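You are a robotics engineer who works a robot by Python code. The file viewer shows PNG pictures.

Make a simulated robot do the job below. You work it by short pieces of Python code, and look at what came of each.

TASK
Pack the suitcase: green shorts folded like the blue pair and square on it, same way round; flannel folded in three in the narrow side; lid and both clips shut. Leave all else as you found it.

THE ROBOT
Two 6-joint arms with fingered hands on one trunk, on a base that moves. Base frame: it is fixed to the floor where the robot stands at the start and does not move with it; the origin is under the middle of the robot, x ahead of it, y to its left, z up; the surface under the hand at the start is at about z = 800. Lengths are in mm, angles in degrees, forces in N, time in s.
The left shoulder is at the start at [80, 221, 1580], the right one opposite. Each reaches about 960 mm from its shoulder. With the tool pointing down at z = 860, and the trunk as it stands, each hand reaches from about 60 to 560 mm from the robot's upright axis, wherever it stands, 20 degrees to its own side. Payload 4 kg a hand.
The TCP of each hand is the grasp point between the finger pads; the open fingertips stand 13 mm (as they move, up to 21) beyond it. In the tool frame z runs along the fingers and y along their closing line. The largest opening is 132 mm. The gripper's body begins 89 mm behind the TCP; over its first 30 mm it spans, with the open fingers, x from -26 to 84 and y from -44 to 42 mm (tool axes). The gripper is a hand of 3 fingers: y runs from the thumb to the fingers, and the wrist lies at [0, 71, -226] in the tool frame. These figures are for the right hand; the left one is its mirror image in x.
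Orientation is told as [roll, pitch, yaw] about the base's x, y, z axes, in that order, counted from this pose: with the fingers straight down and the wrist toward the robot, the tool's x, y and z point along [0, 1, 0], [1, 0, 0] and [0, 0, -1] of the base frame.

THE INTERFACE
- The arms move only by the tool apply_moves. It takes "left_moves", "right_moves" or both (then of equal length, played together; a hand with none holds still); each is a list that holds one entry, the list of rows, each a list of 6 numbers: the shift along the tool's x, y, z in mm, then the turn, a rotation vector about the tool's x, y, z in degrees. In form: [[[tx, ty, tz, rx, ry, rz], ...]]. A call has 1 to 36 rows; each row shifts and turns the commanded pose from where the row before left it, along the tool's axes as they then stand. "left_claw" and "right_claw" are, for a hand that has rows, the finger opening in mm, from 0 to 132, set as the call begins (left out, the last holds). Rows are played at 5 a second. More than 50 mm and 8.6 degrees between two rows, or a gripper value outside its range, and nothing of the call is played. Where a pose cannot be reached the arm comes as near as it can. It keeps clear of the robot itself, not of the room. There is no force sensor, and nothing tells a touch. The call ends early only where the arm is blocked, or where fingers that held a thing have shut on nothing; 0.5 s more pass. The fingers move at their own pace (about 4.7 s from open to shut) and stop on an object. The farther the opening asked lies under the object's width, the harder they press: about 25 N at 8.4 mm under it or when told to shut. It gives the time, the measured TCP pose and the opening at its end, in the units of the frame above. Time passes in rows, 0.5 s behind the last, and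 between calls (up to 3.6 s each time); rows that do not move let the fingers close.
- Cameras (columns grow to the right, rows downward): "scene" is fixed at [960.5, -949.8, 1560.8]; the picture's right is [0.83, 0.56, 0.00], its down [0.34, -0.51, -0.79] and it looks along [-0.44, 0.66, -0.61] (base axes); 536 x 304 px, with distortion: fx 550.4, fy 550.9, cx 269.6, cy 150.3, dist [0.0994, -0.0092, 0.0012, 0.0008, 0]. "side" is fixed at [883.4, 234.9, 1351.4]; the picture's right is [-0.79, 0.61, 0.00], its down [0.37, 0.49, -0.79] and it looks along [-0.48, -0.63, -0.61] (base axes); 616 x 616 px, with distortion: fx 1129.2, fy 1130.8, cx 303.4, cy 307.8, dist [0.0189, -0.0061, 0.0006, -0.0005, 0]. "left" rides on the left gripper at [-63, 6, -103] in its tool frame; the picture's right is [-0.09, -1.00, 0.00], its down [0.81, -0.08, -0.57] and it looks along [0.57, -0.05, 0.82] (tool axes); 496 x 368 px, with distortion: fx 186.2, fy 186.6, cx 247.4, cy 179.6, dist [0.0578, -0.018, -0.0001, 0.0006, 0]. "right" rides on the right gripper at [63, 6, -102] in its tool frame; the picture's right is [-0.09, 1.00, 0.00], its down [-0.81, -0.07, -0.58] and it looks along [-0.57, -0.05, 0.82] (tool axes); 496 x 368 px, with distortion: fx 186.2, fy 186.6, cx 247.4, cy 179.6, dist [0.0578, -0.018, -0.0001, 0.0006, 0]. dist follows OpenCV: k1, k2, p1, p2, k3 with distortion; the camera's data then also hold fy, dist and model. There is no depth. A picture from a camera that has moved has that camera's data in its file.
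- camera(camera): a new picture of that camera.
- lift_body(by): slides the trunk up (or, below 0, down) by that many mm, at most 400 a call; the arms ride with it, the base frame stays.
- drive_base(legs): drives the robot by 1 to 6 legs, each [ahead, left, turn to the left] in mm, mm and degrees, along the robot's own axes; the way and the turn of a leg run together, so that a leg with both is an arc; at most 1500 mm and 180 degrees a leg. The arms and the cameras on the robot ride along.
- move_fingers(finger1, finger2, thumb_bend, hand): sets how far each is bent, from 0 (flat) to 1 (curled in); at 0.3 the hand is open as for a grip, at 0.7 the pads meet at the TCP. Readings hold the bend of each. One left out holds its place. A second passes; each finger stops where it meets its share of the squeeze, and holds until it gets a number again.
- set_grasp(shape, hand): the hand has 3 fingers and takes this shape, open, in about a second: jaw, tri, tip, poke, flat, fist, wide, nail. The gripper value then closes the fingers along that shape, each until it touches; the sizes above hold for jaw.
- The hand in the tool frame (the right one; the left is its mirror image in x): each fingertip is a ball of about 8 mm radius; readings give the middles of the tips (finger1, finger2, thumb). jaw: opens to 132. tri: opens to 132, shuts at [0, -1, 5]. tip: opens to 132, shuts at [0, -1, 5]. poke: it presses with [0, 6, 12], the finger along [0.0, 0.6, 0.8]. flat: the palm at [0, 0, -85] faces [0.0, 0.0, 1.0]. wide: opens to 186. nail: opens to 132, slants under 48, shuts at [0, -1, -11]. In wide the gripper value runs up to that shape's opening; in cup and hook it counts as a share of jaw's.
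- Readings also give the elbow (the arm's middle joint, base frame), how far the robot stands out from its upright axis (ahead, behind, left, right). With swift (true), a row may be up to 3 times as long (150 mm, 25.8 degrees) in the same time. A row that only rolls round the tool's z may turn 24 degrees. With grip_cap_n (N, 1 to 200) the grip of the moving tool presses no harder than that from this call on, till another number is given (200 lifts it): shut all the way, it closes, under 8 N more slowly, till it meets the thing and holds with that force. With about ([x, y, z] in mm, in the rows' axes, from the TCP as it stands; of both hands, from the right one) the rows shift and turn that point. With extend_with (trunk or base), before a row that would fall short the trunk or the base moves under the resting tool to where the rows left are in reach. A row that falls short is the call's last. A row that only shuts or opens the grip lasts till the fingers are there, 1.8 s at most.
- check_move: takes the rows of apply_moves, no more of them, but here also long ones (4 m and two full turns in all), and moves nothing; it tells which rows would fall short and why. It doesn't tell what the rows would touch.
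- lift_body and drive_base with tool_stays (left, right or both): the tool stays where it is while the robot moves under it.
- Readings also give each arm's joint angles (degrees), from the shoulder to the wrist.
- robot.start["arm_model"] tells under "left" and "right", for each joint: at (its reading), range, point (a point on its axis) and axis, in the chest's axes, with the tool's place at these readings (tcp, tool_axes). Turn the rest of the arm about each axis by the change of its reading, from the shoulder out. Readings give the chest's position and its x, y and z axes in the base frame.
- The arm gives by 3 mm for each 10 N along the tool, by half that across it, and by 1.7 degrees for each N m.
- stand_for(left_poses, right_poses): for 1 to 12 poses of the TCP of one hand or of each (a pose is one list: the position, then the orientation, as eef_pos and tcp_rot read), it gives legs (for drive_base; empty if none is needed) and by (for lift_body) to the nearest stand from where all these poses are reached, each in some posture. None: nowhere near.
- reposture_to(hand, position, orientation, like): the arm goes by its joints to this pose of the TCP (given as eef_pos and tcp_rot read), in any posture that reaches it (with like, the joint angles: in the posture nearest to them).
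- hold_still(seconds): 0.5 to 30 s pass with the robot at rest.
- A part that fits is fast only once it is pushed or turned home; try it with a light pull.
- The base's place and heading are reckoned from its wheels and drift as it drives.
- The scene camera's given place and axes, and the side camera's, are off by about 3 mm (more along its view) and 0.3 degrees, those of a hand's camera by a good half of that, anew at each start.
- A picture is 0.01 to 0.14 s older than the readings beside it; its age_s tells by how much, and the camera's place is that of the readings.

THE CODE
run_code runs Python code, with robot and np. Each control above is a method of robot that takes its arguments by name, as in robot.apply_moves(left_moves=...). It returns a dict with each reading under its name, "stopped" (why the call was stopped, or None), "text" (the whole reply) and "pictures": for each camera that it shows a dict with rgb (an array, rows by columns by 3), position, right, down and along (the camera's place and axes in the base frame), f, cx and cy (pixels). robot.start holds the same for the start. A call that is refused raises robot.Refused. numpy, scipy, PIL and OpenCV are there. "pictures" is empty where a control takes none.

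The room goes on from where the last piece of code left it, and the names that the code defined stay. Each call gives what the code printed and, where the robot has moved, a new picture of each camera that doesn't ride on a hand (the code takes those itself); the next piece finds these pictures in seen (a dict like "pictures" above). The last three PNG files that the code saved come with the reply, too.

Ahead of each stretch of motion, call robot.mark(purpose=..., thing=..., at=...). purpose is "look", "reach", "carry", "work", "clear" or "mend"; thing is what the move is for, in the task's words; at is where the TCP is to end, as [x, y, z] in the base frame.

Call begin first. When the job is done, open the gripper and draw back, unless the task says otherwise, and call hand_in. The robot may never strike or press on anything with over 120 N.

Request:
begin()

```text
The code runs in /workdir/runs/start0.
t: 0.0
left_eef_pos: [567.3, 5.8, 968.4]
left_tcp_rot: [0.1, 0.1, 0.0]
left_gripper_width: 131.9
left_shape: jaw
left_bend: [0.3, 0.3, 0.3]
left_fingertips: [[-11.9, 74.0, 5.1], [13.5, 73.7, 5.0], [0.2, -74.9, 3.8]]
left_joint angles: [-21.1, 40.9, 0.0, 34.1, 14.4, -112.3, 22.1]
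left_elbow: [336.0, 122.0, 1321.0]
right_eef_pos: [410.9, -440.1, 898.5]
right_tcp_rot: [0.1, 0.1, -0.1]
right_gripper_width: 131.9
right_shape: jaw
right_bend: [0.3, 0.3, 0.3]
right_fingertips: [[12.3, 73.5, 4.8], [-12.0, 74.0, 4.7], [-0.6, -75.6, 3.8]]
right_joint angles: [28.7, 13.6, 0.0, 66.2, -19.8, -114.7, -31.3]
right_elbow: [190.0, -281.0, 1224.0]
trunk travel left (down, up): [-832.0, 8.0]
robot x, y, heading: [0.2, 0.7, -0.0]
stands out: [700.0, 290.0, 310.0, 490.0]
chest position: [4.4, -1.8, 1579.5]
chest axes: [[1.0, 0.0, -0.0028], [0.0, 1.0, 0.0011], [0.0028, -0.0011, 1.0]]
at 0 s; pictures: scene, side
```

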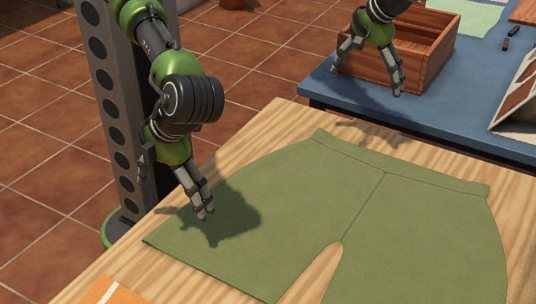

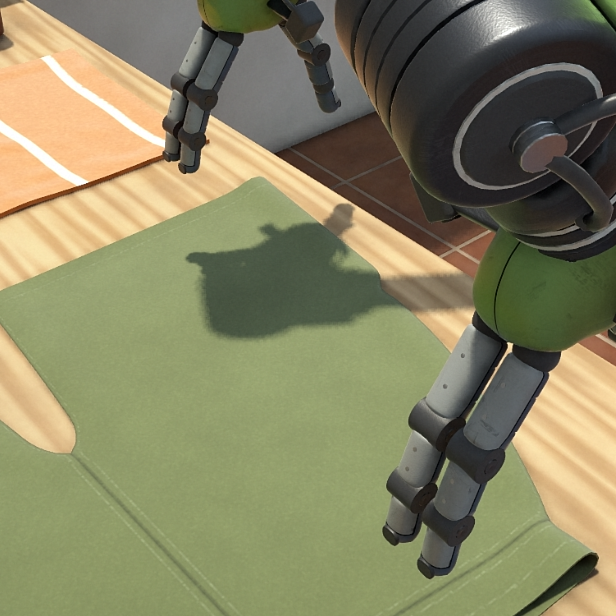

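```python
from PIL import Image
import cv2, json
print({k:v for k,v in robot.start.items() if k not in('pictures','text')})
def shot(c, name=None, sc=2):
    r=robot.camera(camera=c); p=r['pictures'][c]
    im=Image.fromarray(p['rgb']); im=im.resize((im.width*sc,im.height*sc),Image.LANCZOS); im.save(name or c+'.png')
    return p
L0=shot('left');R0=shot('right');S0=shot('scene',sc=3)
print({k:v for k,v in L0.items() if k!='rgb'})
print({k:v for k,v in S0.items() if k!='rgb'})
```

```text
{'stopped': None, 't': 0.0, 'left_eef_pos': [567.3, 5.8, 968.4], 'left_tcp_rot': [0.1, 0.1, 0.0], 'left_gripper_width': 131.9, 'left_shape': 'jaw', 'left_bend': [0.3, 0.3, 0.3], 'left_fingertips': [[-11.9, 74.0, 5.1], [13.5, 73.7, 5.0], [0.2, -74.9, 3.8]], 'left_joint angles': [-21.1, 40.9, 0.0, 34.1, 14.4, -112.3, 22.1], 'left_elbow': [336.0, 122.0, 1321.0], 'right_eef_pos': [410.9, -440.1, 898.5], 'right_tcp_rot': [0.1, 0.1, -0.1], 'right_gripper_width': 131.9, 'right_shape': 'jaw', 'right_bend': [0.3, 0.3, 0.3], 'right_fingertips': [[12.3, 73.5, 4.8], [-12.0, 74.0, 4.7], [-0.6, -75.6, 3.8]], 'right_joint angles': [28.7, 13.6, 0.0, 66.2, -19.8, -114.7, -31.3], 'right_elbow': [190.0, -281.0, 1224.0], 'trunk travel left (down, up)': [-832.0, 8.0], 'robot x, y, heading': [0.2, 0.7, -0.0], 'stands out': [700.0, 290.0, 310.0, 490.0], 'chest position': [4.4, -1.8, 1579.5], 'chest axes': [[1.0, 0.0, -0.0028], [0.0, 1.0, 0.0011], [0.0028, -0.0011, 1.0]], 'arm_model': {'left': {'at': [-21.09, 40.92, 0.0, 34.06, 14.43, -112.3, 22.06], 'range': [[-107.0, 107.0], [-66.0, 124.0], [0.0, 0.0], [2.0, 147.0], [-164.0, 164.0], [-115.0, 115.0], [-172.0, 172.0]], 'point': [[75.3, 222.7, 103.7], [75.6, 222.6, 0.1], [144.6, 196.0, -84.7], [332.2, 123.6, -257.6], [421.8, 89.1, -322.3], [631.6, 8.2, -381.9],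 [586.8, 8.1, -435.8]], 'axis': [[-0.0028, 0.0011, 1.0], [-0.3598, -0.933, 0.0001], [0.0, 0.0, 0.0], [-0.3598, -0.933, 0.0001], [-0.9018, 0.3478, 0.2564], [-0.2888, -0.9266, 0.241], [0.6395, 0.0006, 0.7688]], 'slides': [False, False, False, False, False, False, False], 'tcp': [561.8, 8.0, -607.9], 'tool_axes': [[0.0001, 1.0, -0.0009], [1.0, -0.0001, 0.0043], [0.0043, -0.0009, -1.0]]}, 'right': {'at': [28.69, 13.59, 0.0, 66.18, -19.81, -114.74, -31.29], 'range': [[-107.0, 107.0], [-66.0, 124.0], [0.0, 0.0], [2.0, 147.0], [-164.0, 164.0], [-115.0, 115.0], [-172.0, 172.0]], 'point': [[75.3, -218.9, 104.2], [75.6, -219.0, 0.6], [99.1, -231.8, -108.7], [186.2, -279.4, -354.6], [274.9, -328.0, -411.1], [475.8, -437.9, -451.7], [431.0, -437.9, -505.5]], 'axis': [[0.0028, -0.0011, -1.0], [-0.4801, -0.8772, -0.0003], [0.0, 0.0, 0.0], [-0.4801, -0.8772, -0.0003], [0.8637, -0.4727, -0.1747], [-0.3998, -0.8538, 0.3334], [-0.6401, -0.0003, -0.7683]], 'slides': [False, False, False, False, False, False, False], 'tcp': [405.9, -438.1, -677.6], 'tool_axes': [[0.0009, 1.0, -0.0012], [1.0, -0.0009, 0.0036], [0.0036, -0.0012, -1.0]]}}}
{'position': array([ 573.4,  -57.3, 1071.5]), 'right': array([-9.957e-01, -9.280e-02,  7.000e-04]), 'down': array([-0.0755,  0.814 ,  0.5759]), 'along': array([-0.054 ,  0.5733, -0.8175]), 'f': 186.2, 'cx': 247.4, 'cy': 179.6, 'fy': 186.6, 'dist': array([ 0.0578, -0.018 , -0.0001,  0.0006,  0.    ]), 'model': 'radial', 'age_s': 0.032}
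{'position': array([ 960.5, -949.8, 1560.8]), 'right': array([0.8309, 0.5564, 0.    ]), 'down': array([ 0.3394, -0.5068, -0.7924]), 'along': array([-0.4409,  0.6585, -0.61  ]), 'f': 550.4, 'cx': 269.6, 'cy': 150.3, 'fy': 550.9, 'dist': array([ 0.0994, -0.0092,  0.0012,  0.0008,  0.    ]), 'model': 'radial', 'age_s': 0.025}
at 0 s; pictures: left.png, right.png, scene.png
```

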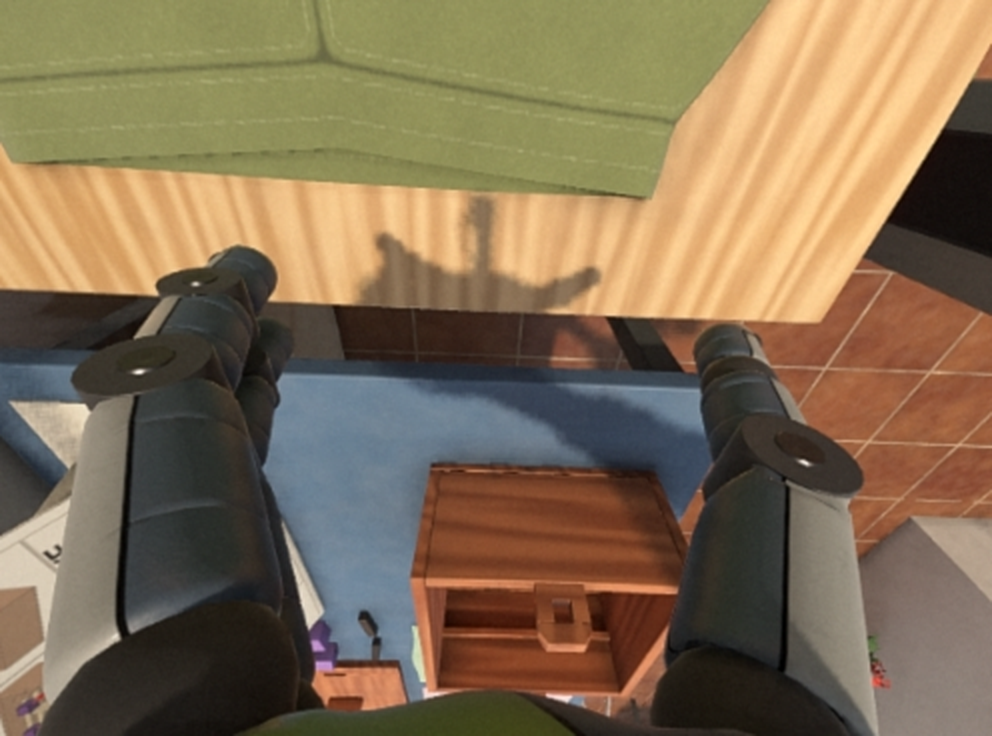

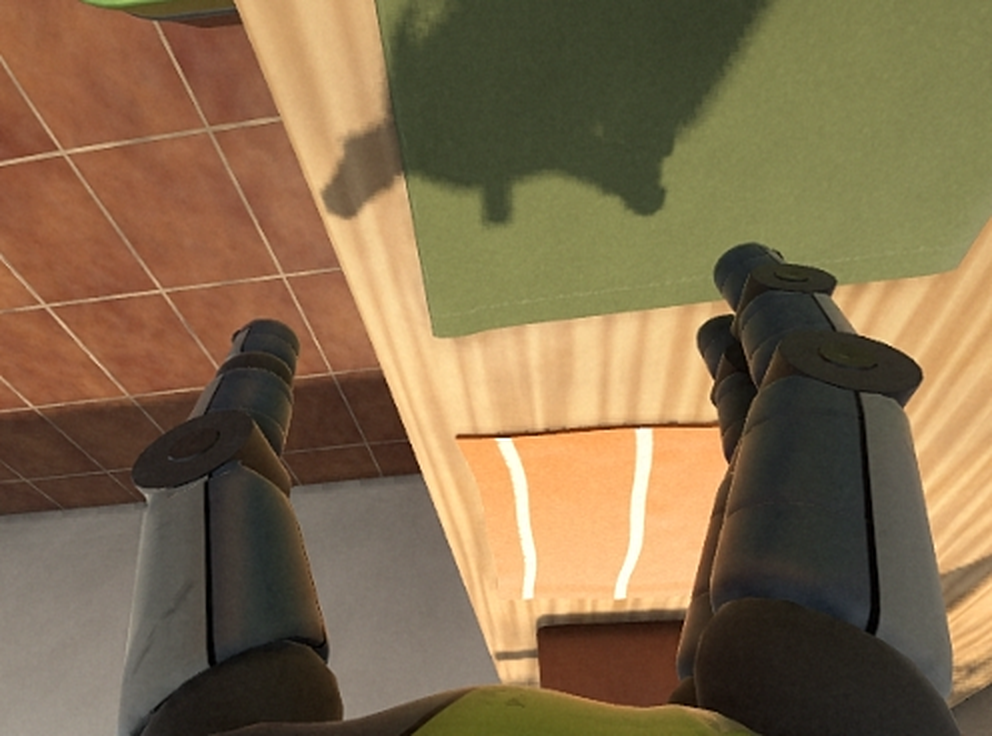

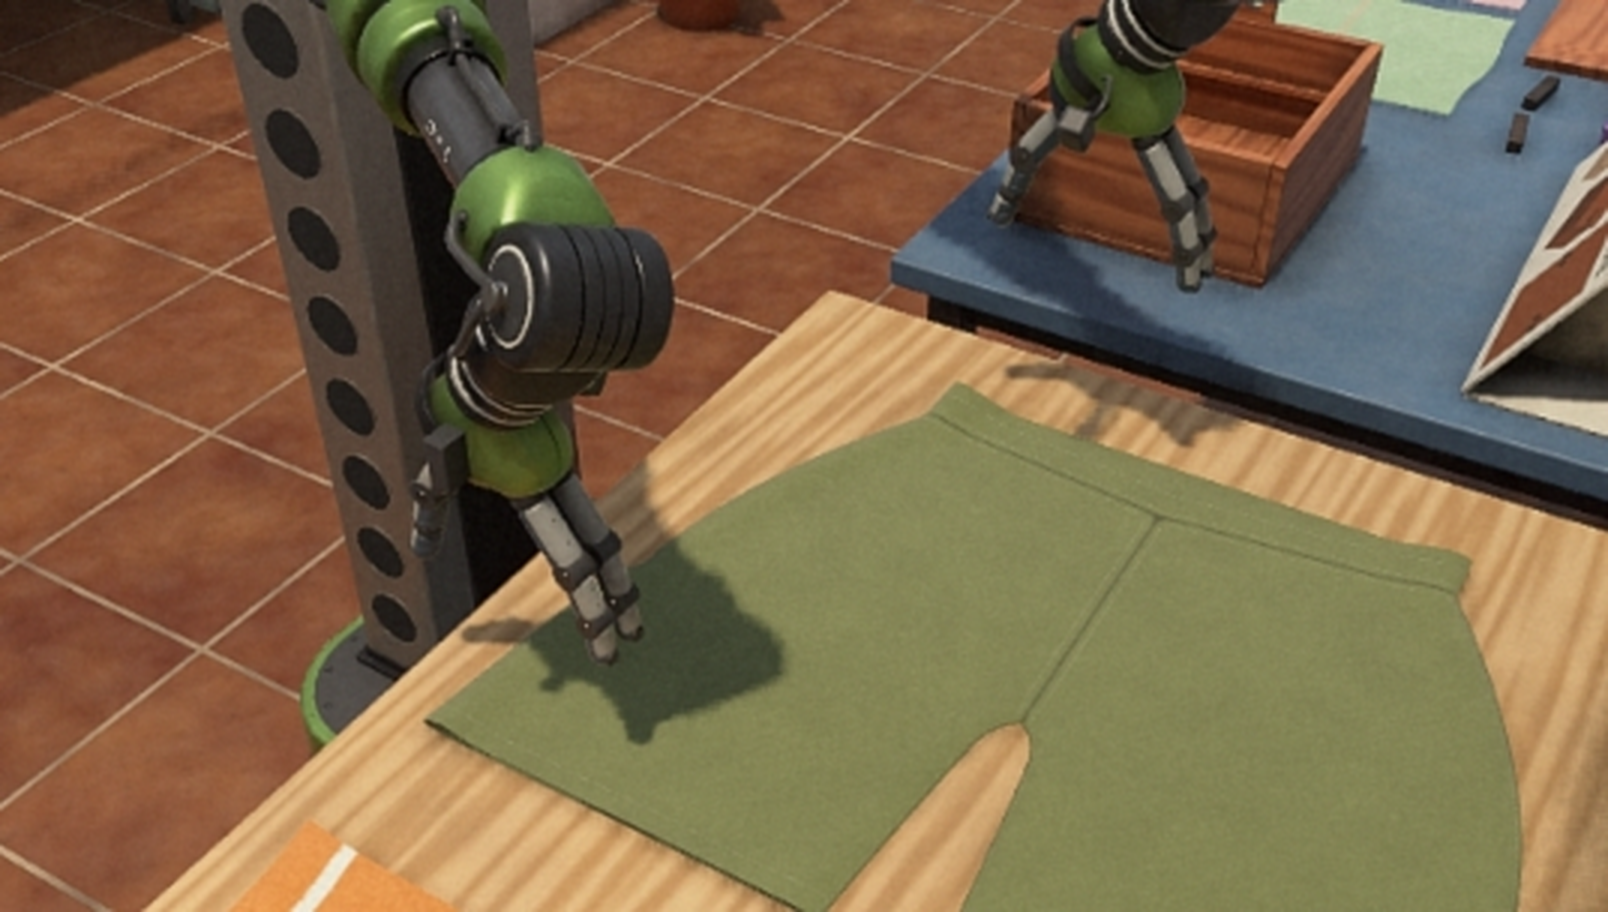

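```python
from scipy.spatial.transform import Rotation as Rot, Slerp
from PIL import ImageDraw
RZ=np.array([[0,1,0],[1,0,0],[0,0,-1]],float).T
def rpy2R(r): return Rot.from_euler('xyz',r,degrees=True).as_matrix()@RZ
def R2rpy(R): return Rot.from_matrix(R@RZ.T).as_euler('xyz',degrees=True)
def KD(p): return np.array([[p['f'],0,p['cx']],[0,p.get('fy',p['f']),p['cy']],[0,0,1.]]), np.array(p.get('dist',np.zeros(5)),float)
def CR(p): return np.array([p['right'],p['down'],p['along']],float)
def ray(p,u,v):
    K,D=KD(p)
    x=cv2.undistortPointsIter(np.array([[[u,v]]],float),K,D,None,None,(3,100,1e-9))[0,0]
    d=CR(p).T@np.array([x[0],x[1],1]); return np.array(p['position'],float),d/np.linalg.norm(d)
def onz(p,u,v,z=800):
    o,d=ray(p,u,v); return o+d*(z-o[2])/d[2]
def proj(p,P):
    P=np.asarray(P,float); c=(P-p['position'])@CR(p).T
    K,D=KD(p); x=c[...,0]/c[...,2]; y=c[...,1]/c[...,2]; r2=x*x+y*y
    k=1+D[0]*r2+D[1]*r2*r2+D[4]*r2**3
    xd=x*k+2*D[2]*x*y+D[3]*(r2+2*x*x); yd=y*k+D[2]*(r2+2*y*y)+2*D[3]*x*y
    uv=np.stack([K[0,0]*xd+K[0,2],K[1,1]*yd+K[1,2]],-1)
    bad=(c[...,2]<=1)|(r2>3.3)
    return np.where(bad[...,None],-1000,uv)
def tri(obs):
    A=np.zeros((3,3));b=np.zeros(3);rs=[]
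    for p,u,v in obs:
        o,d=ray(p,u,v);M=np.eye(3)-np.outer(d,d);A+=M;b+=M@o;rs.append((o,M))
    X=np.linalg.solve(A,b); return X,[round(float(np.linalg.norm(M@(X-o))),1) for o,M in rs]
def ortho(p,x0,x1,y0,y1,z=800,s=1.0,name=None,grid=100):
    # picture up = +x, left = +y
    xs=x1-np.arange(int((x1-x0)*s))/s; ys=y1-np.arange(int((y1-y0)*s))/s
    X,Y=np.meshgrid(xs,ys,indexing='ij'); uv=proj(p,np.stack([X,Y,np.full_like(X,z)],-1)).astype(np.float32)
    im=Image.fromarray(cv2.remap(p['rgb'],uv[...,0],uv[...,1],cv2.INTER_CUBIC))
    if grid:
        d=ImageDraw.Draw(im,'RGBA')
        for x in range(int(np.ceil(x0/grid)*grid),int(x1),grid):
            d.line([(0,(x1-x)*s),(im.width,(x1-x)*s)],fill=(255,255,255,70)); d.text((2,(x1-x)*s-11),str(x),fill=(255,255,0,255))
        for y in range(int(np.ceil(y0/grid)*grid),int(y1),grid):
            d.line([((y1-y)*s,0),((y1-y)*s,im.height)],fill=(255,255,255,70)); d.text(((y1-y)*s+2,2),str(y),fill=(255,255,0,255))
    if name: im.save(name)
    return im
SD0=shot('side')
ortho(S0,200,1100,-900,200,name='o1.png');ortho(SD0,200,1100,-1200,200,name='o2.png');ortho(R0,100,1100,-1700,-200,name='o3.png')
```

```text
at 0 s; pictures: o1.png, o2.png, o3.png
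```

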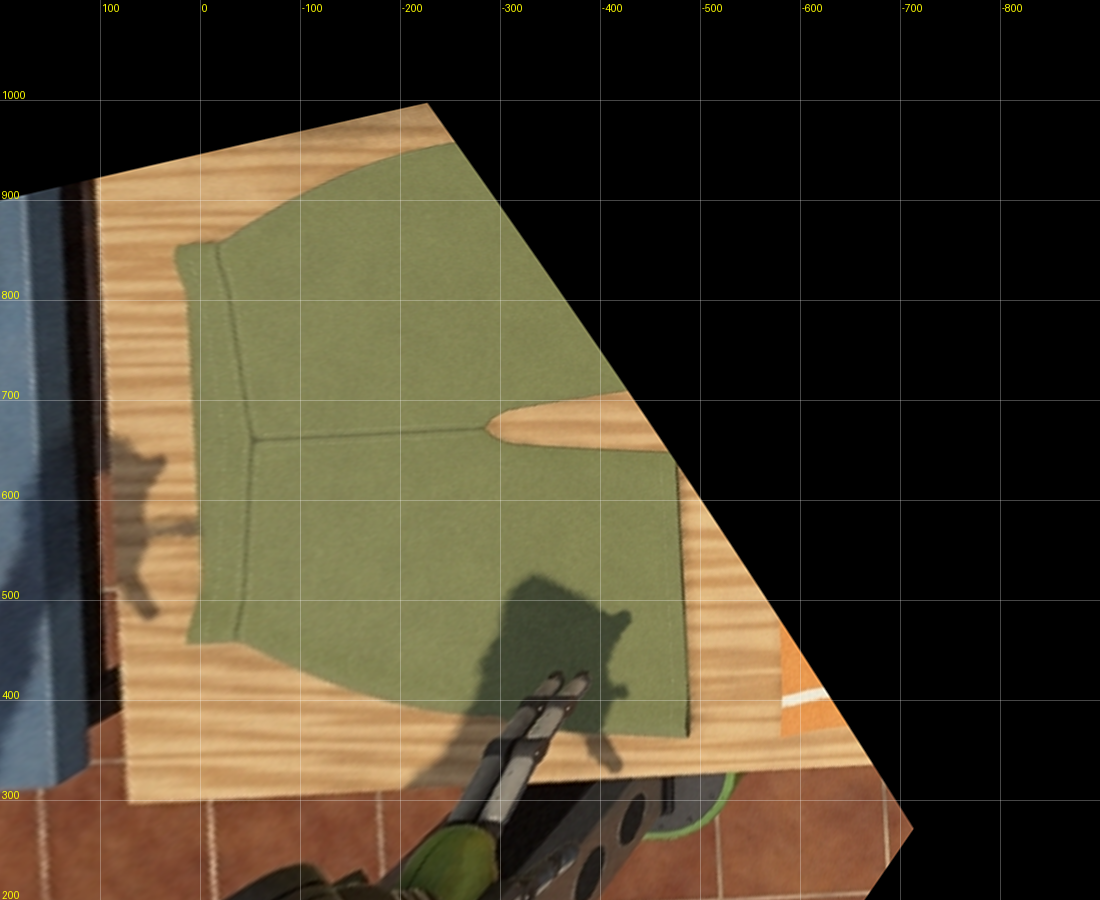

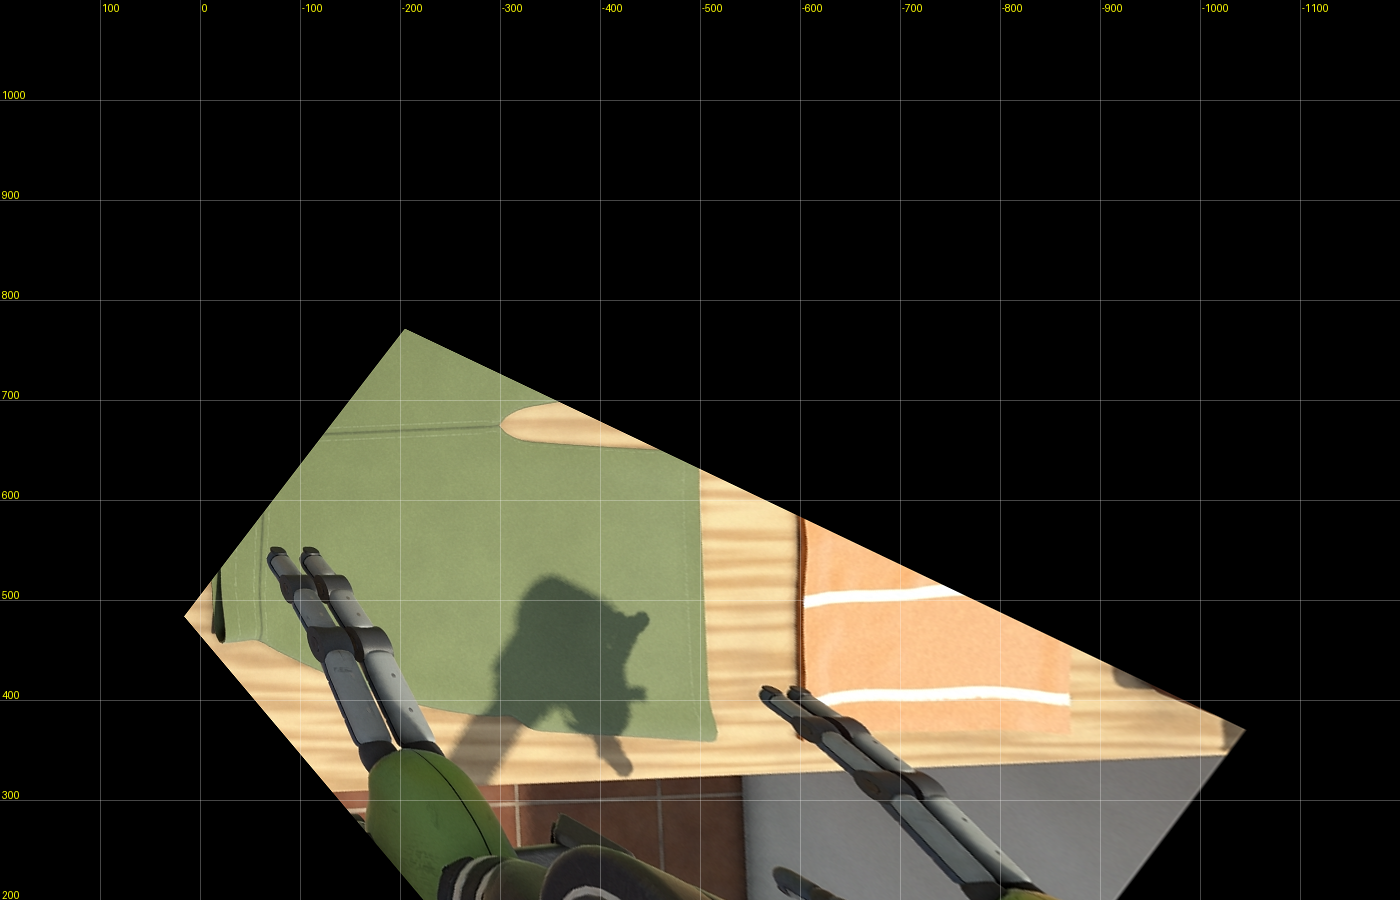

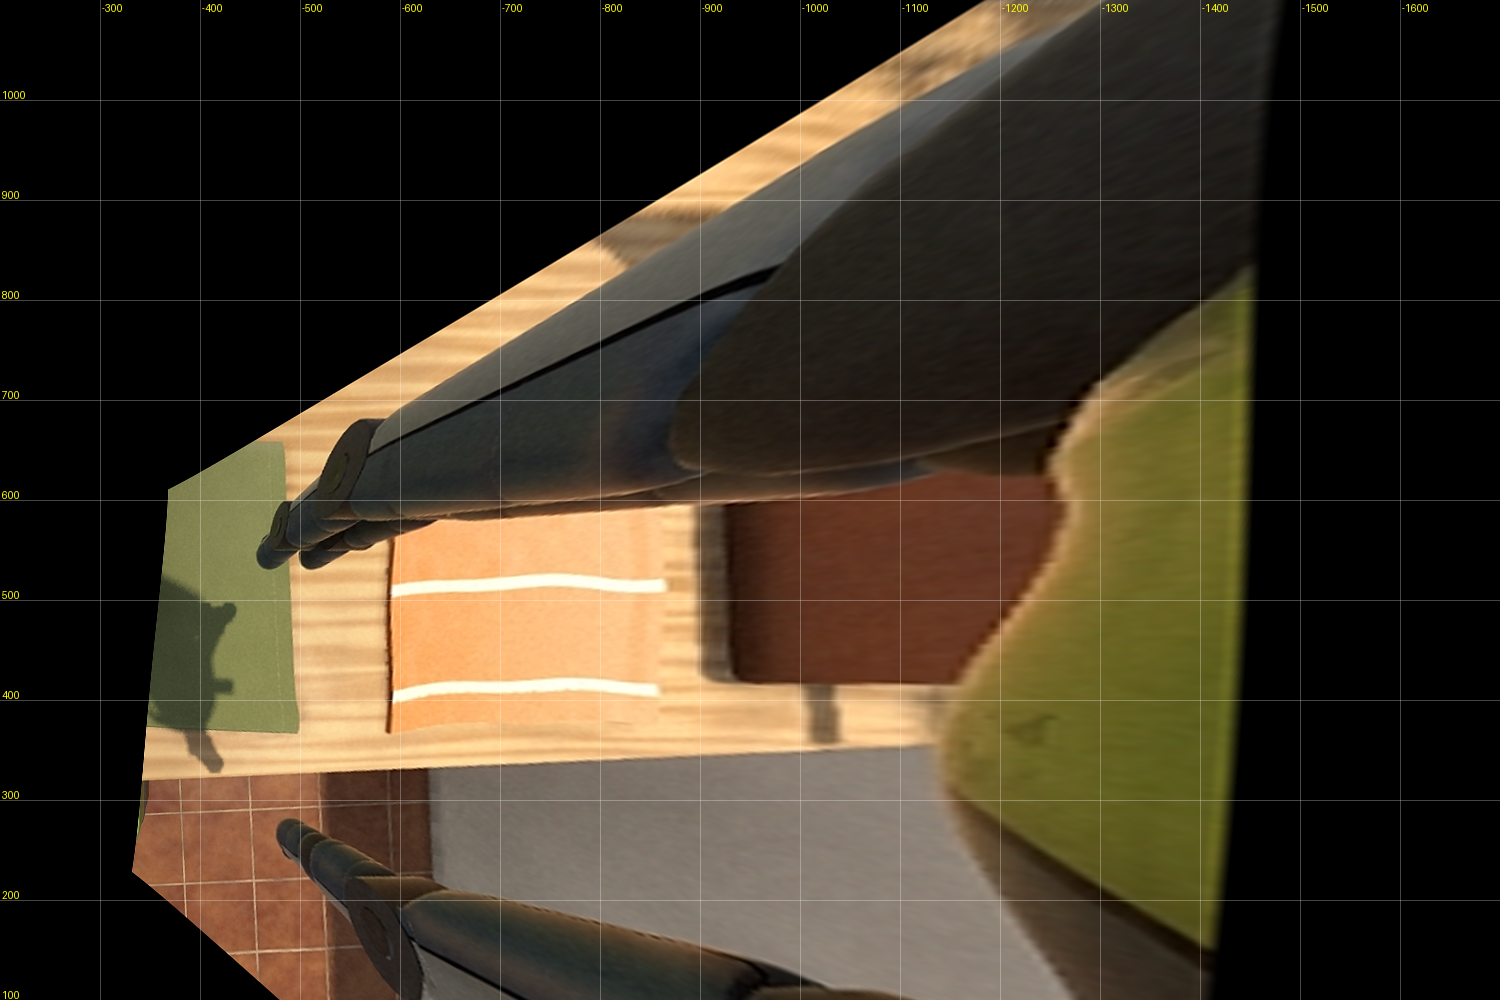

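```python
from scipy.optimize import least_squares
AM=robot.start['arm_model']
ST=dict(robot.start)
def fk(h,q):
    m=AM[h]; R=np.eye(3); t=np.zeros(3); pts=[]
    for i in range(7):
        p=np.array(m['point'][i]); pts.append(R@p+t)
        a=np.array(m['axis'][i])
        if np.linalg.norm(a)<.5: continue
        Ri=Rot.from_rotvec(a/np.linalg.norm(a)*np.radians(q[i]-m['at'][i])).as_matrix()
        t=R@(p-Ri@p)+t; R=R@Ri
    return R@np.array(m['tcp'])+t, R@np.array(m['tool_axes']).T, pts
def chest(st=None):
    st=st or ST
    return np.array(st['chest position'],float),np.array(st['chest axes'],float).T
def ik(h,P,R,ch=None,q0=None):
    cp,cR=ch or chest(); Pl=cR.T@(np.array(P,float)-cp); Rl=cR.T@R
    idx=[0,1,3,4,5,6]; rg=np.array(AM[h]['range'])[idx]
    q0=np.array(ST[h+'_joint angles'] if q0 is None else q0,float)
    def f(x):
        q=np.zeros(7);q[idx]=x; p,r,_=fk(h,q)
        return np.r_[p-Pl,Rot.from_matrix(r@Rl.T).as_rotvec()*300]
    s=least_squares(f,np.clip(q0[idx],rg[:,0]+.1,rg[:,1]-.1),bounds=(rg[:,0],rg[:,1]),xtol=1e-5,ftol=1e-5,max_nfev=40)
    q=np.zeros(7);q[idx]=s.x
    return q,float(np.linalg.norm(s.fun))
CMD={h:(np.array(ST[h+'_eef_pos'],float),rpy2R(ST[h+'_tcp_rot'])) for h in('left','right')}
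def upd(r,show=True):
    global ST
    ST.update({k:v for k,v in r.items() if k not in('pictures','text')})
    if show:
        print('t',ST['t'],'stopped',r.get('stopped'),'base',ST['robot x, y, heading'],'chest',ST['chest position'])
        for h in('left','right'):
            print(' ',h,ST[h+'_eef_pos'],ST[h+'_tcp_rot'],'w',ST[h+'_gripper_width'],'q',ST[h+'_joint angles'],'dcmd',np.round(np.array(ST[h+'_eef_pos'])-CMD[h][0],1))
    return r
def sync(h=None):
    for k in ([h] if h else ['left','right']): CMD[k]=(np.array(ST[k+'_eef_pos'],float),rpy2R(ST[k+'_tcp_rot']))
def toR(o): 
    o=np.array(o,float); return o if o.shape==(3,3) else rpy2R(o)
def rows_of(start,poses):
    P,R=start; out=[]
    for p,r in poses:
        out.append([float(x) for x in np.r_[R.T@(p-P),Rot.from_matrix(R.T@r).as_rotvec(degrees=True)]]); P,R=p,r
    return out
def seg(a,b,n):
    rv=Rot.from_matrix(b[1]@a[1].T).as_rotvec()
    return [(a[0]+(b[0]-a[0])*k/n,Rot.from_rotvec(rv*k/n).as_matrix()@a[1]) for k in range(1,n+1)]
def nst(a,b,v=40,w=7.5):
    return max(1,int(np.ceil(max(np.linalg.norm(b[0]-a[0])/v,np.degrees(Rot.from_matrix(b[1]@a[1].T).magnitude())/w)-1e-6)))
def W(p,o): return (np.array(p,float),toR(o))
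def paths(wl=None,wr=None,v=40,w=7.5):
    ws={h:x for h,x in(('left',wl),('right',wr)) if x}
    out={h:[] for h in ws}; cur={h:CMD[h] for h in ws}
    N=len(next(iter(ws.values())))
    vs=v if hasattr(v,'__len__') else [v]*N
    for i in range(N):
        n=max(nst(cur[h],ws[h][i],vs[i],w) for h in ws)
        for h in ws: out[h]+=seg(cur[h],ws[h][i],n); cur[h]=ws[h][i]
    return out
def play(ps,lc=None,rc=None,show=True,**kw):
    N=len(next(iter(ps.values()))); i=0
    while i<N:
        a=dict(kw); n=min(36,N-i)
        for h in ps: a[h+'_moves']=[rows_of(CMD[h],ps[h][i:i+n])]
        if i==0:
            if lc is not None: a['left_claw']=lc
            if rc is not None: a['right_claw']=rc
        r=robot.apply_moves(**a)
        for h in ps: CMD[h]=ps[h][i+n-1]
        i+=n
        if r.get('stopped'):
            upd(r,True); print(r['text'][:600]); return r
    return upd(r,show)
def go(wl=None,wr=None,v=40,w=7.5,**kw): return play(paths(wl,wr,v,w),**kw)
def chk(ps):
    N=len(next(iter(ps.values())))
    a={h+'_moves':[rows_of(CMD[h],ps[h][::-1][::int(np.ceil(N/36))][::-1])] for h in ps}
    r=robot.check_move(**a); print(r['text']); return r
def ikpath(h,poses,ch=None,q0=None,verbose=False):
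    q=ST[h+'_joint angles'] if q0 is None else q0; qs=[];es=[]
    for p,r in poses:
        q,e=ik(h,p,r,ch,q); qs.append(q); es.append(e)
        if verbose: print(np.round(p),np.round(R2rpy(r)),np.round(q),round(e,1))
    return np.array(qs),np.array(es)
for P,o in [([480,-720,1150],[0,-20,0]),([480,-750,1200],[-15,-20,0]),([450,-800,1200],[-20,-25,0]),([500,-800,1250],[-20,-30,0]),([500,-800,1200],[0,-30,-20])]:
    q,e=ik('right',P,rpy2R(o)); print(P,o,q.round(),round(e,1), rpy2R(o)[:,2].round(2), (rpy2R(o)@[-.57,-.05,.82]).round(2))
```

```text
[480, -720, 1150] [0, -20, 0] [  52.   45.    0.   58.  -17. -115.  -58.] 1.8 [ 0.34  0.   -0.94] [ 0.23 -0.57 -0.79]
[480, -750, 1200] [-15, -20, 0] [  50.   43.    0.   70.  -26. -115.  -53.] 0.2 [ 0.33 -0.26 -0.91] [ 0.17 -0.76 -0.62]
[450, -800, 1200] [-20, -25, 0] [  56.   42.    0.   71.  -23. -108.  -53.] 0.0 [ 0.4  -0.34 -0.85] [ 0.2  -0.82 -0.54]
[500, -800, 1250] [-20, -30, 0] [  53.   48.    0.   68.  -19. -109.  -49.] 0.0 [ 0.47 -0.34 -0.81] [ 0.24 -0.82 -0.52]
[500, -800, 1200] [0, -30, -20] [  57.   56.    0.   46.   -6. -110.  -38.] 0.0 [ 0.47 -0.17 -0.87] [ 0.15 -0.66 -0.74]
at 0 s; pictures: none, as the robot has not moved
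```

```python
robot.mark(purpose='look',thing='blue pair in the suitcase',at=[520,-780,1200])
ps=paths(wr=[W([520,-780,1200],[0,-27,-5])],v=45)
print(ikpath('right',ps['right'])[1].round(1))
play(ps)
R1=shot('right',sc=3)
ortho(R1,200,1200,-1700,-300,z=800,name='o3.png')
```

```text
[ 2.9  7.2 10.3 12.2 12.7 11.6  8.6  3.4  0.   0.   0. ]
t 1.4 stopped None base [0.2, 0.7, -0.0] chest [4.5, -2.1, 1579.5]
  left [567.1, 5.5, 968.2] [0.2, 0.1, 0.0] w 131.9 q [-21.1, 41.0, 0.0, 33.8, 14.4, -112.2, 22.1] dcmd [-0.2 -0.3 -0.2]
  right [418.3, -463.4, 917.6] [-0.1, -2.1, -0.5] w 131.9 q [31.2, 14.4, 0.0, 68.9, -20.4, -115.4, -34.1] dcmd [-101.7  316.6 -282.4]
at 1 s; pictures: scene, side, right.png, o3.png
```

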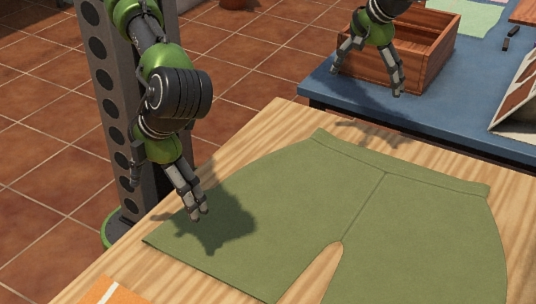

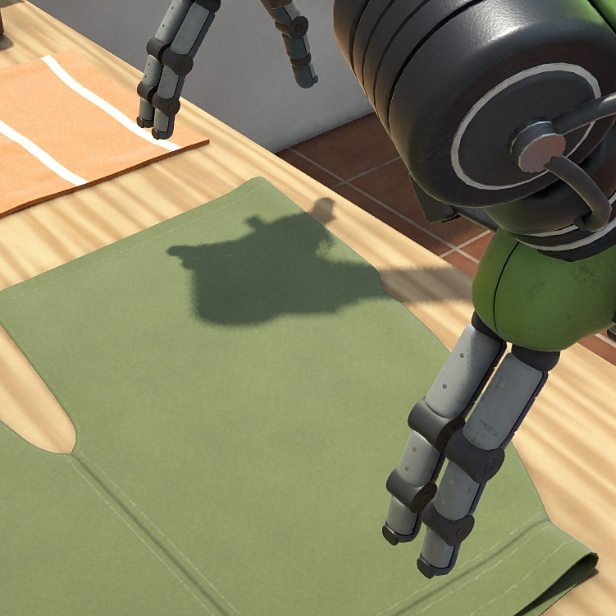

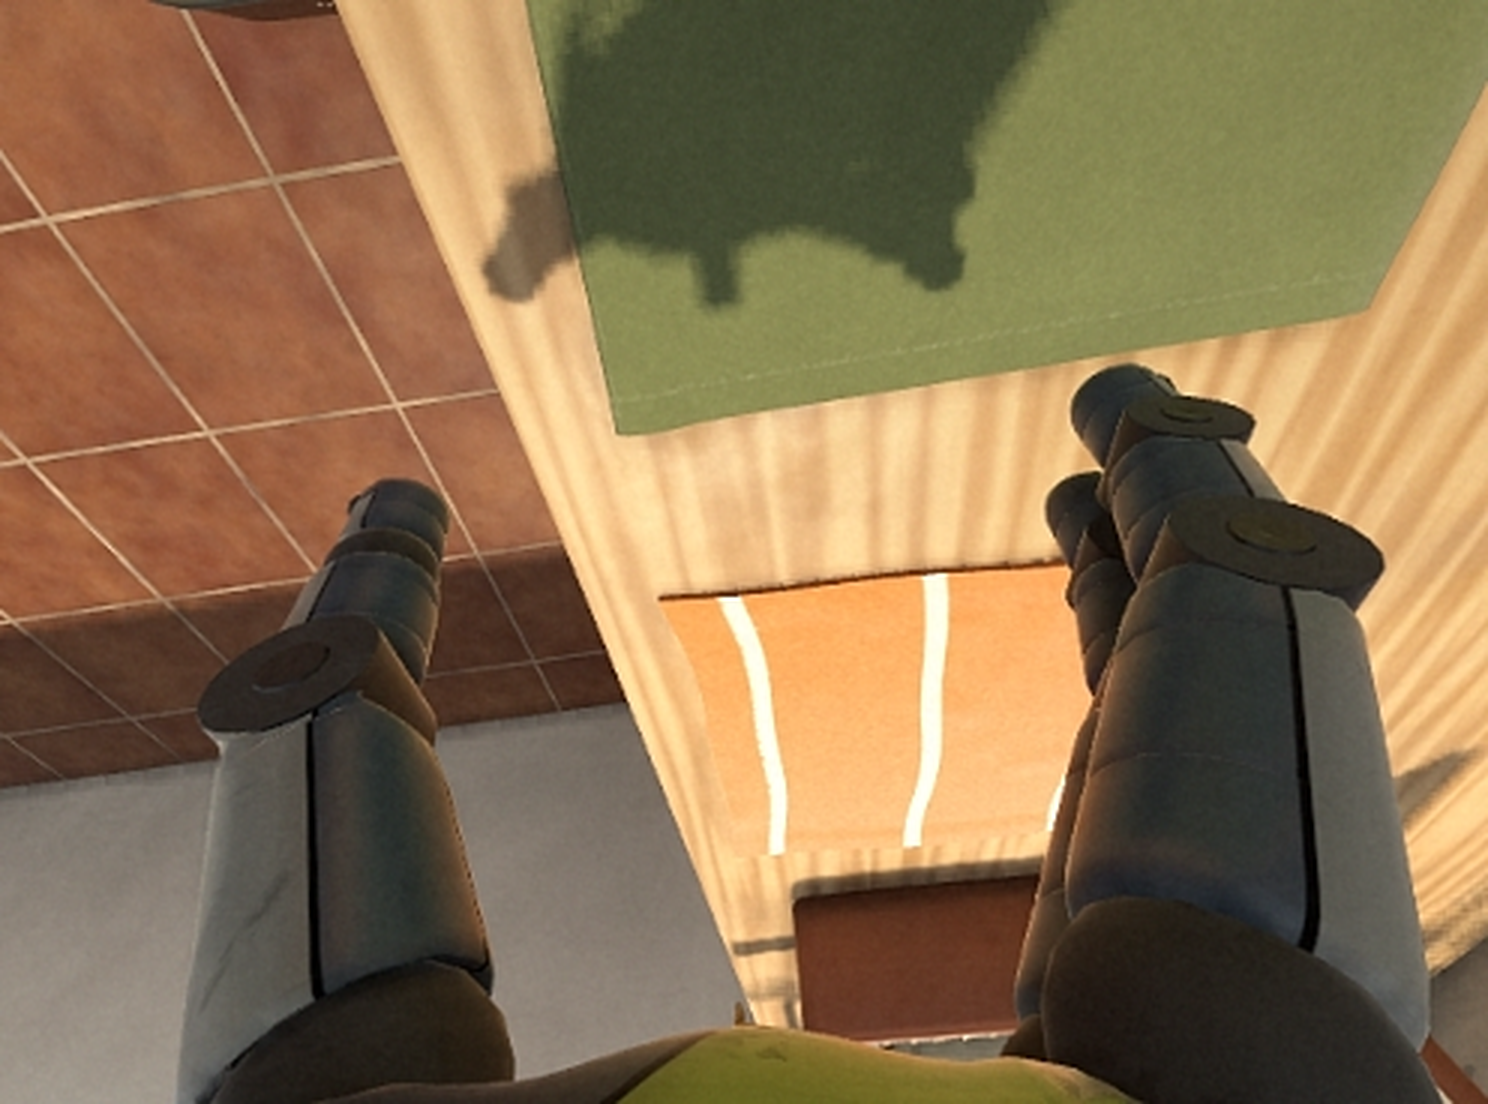

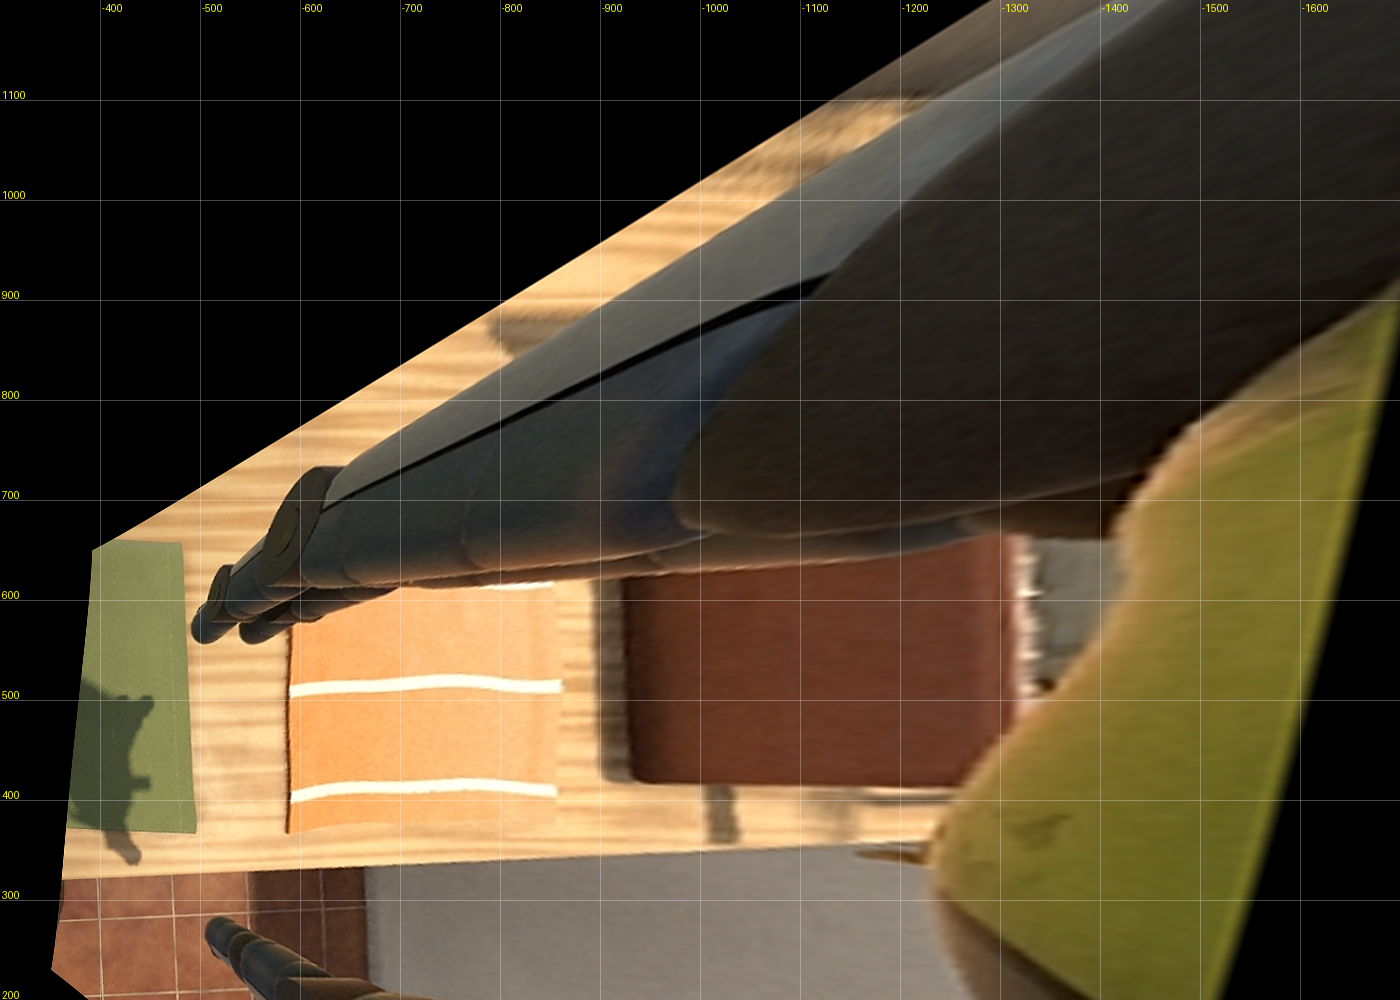

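```python
sync('right')
LAST=None
def play(ps,lc=None,rc=None,show=True,force=False,**kw):
    global LAST
    if not force:
        for h in ps:
            es=ikpath(h,ps[h])[1]
            if es.max()>1.0: print('NOT PLAYED',h,es.round(1)); raise RuntimeError('reach')
    N=len(next(iter(ps.values()))); i=0
    while i<N:
        a=dict(kw); n=min(36,N-i)
        for h in ps: a[h+'_moves']=[rows_of(CMD[h],ps[h][i:i+n])]
        if i==0:
            if lc is not None: a['left_claw']=lc
            if rc is not None: a['right_claw']=rc
        r=LAST=robot.apply_moves(**a)
        for h in ps: CMD[h]=ps[h][i+n-1]
        i+=n
        extra=[l for l in r['text'].split('\n') if not any(l.startswith(k) for k in('t:','left_','right_','trunk travel','robot x','stands out','chest '))]
        if extra: print('TEXT',extra)
        if r.get('stopped') or any(np.linalg.norm(np.array(r[h+'_eef_pos'])-CMD[h][0])>25 for h in ps):
            upd(r,True); raise RuntimeError('stopped or short')
    return upd(r,show)
ps=paths(wr=[W([445,-540,975],[0,-18,-2]),W([520,-780,1200],[0,-29,-5])],v=45,w=6)
print(ikpath('right',ps['right'])[1].round(1))
r=chk(ps)
```

```text
[0. 0. 0. 0. 0. 0. 0. 0. 0. 0. 0.]
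every row is in reach
right fingertips at the last pose, as now bent (base frame): [[589.0, -773.0, 1232.0], [587.0, -797.0, 1232.0], [458.0, -774.0, 1161.0]]
at 1 s; pictures: scene, side
```

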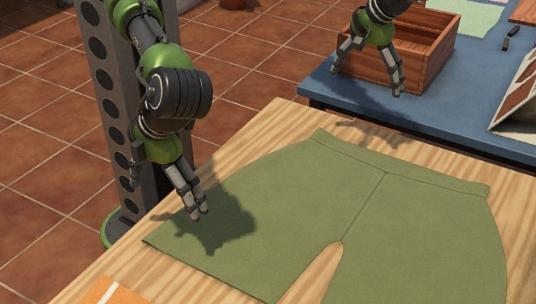

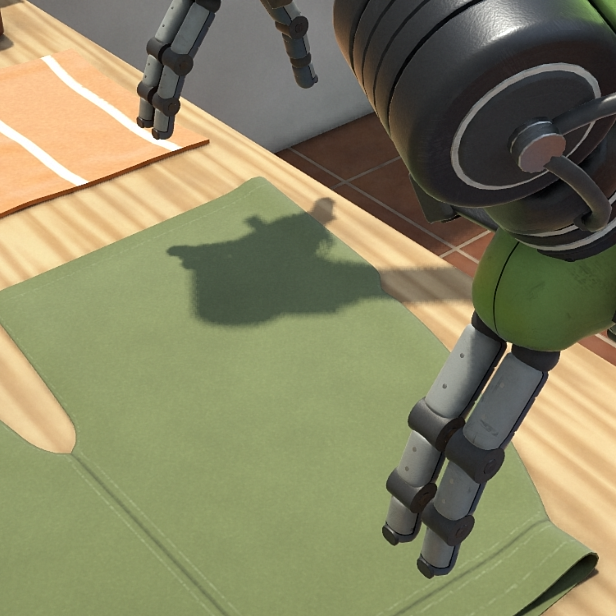

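```python
robot.mark(purpose='look',thing='blue pair in the suitcase',at=[520,-780,1200])
play(ps)
R1=shot('right',sc=3)
ortho(R1,200,1200,-1700,-300,z=800,name='o3.png')
```

```text
TEXT ["right joints allow a turn about the tool's z of: [40.0, -120.0]"]
t 4.4 stopped None base [0.2, 0.7, -0.0] chest [4.8, -3.1, 1579.5]
  left [567.1, 6.0, 968.0] [0.1, 0.2, 0.0] w 131.9 q [-21.0, 40.8, 0.0, 34.2, 14.4, -112.4, 22.0] dcmd [-0.2  0.2 -0.4]
  right [521.6, -779.3, 1200.3] [-0.1, -28.6, -4.7] w 131.9 q [54.6, 56.4, 0.0, 45.1, -9.1, -108.4, -52.2] dcmd [1.6 0.7 0.3]
at 4 s; pictures: scene, side, right.png, o3.png
```

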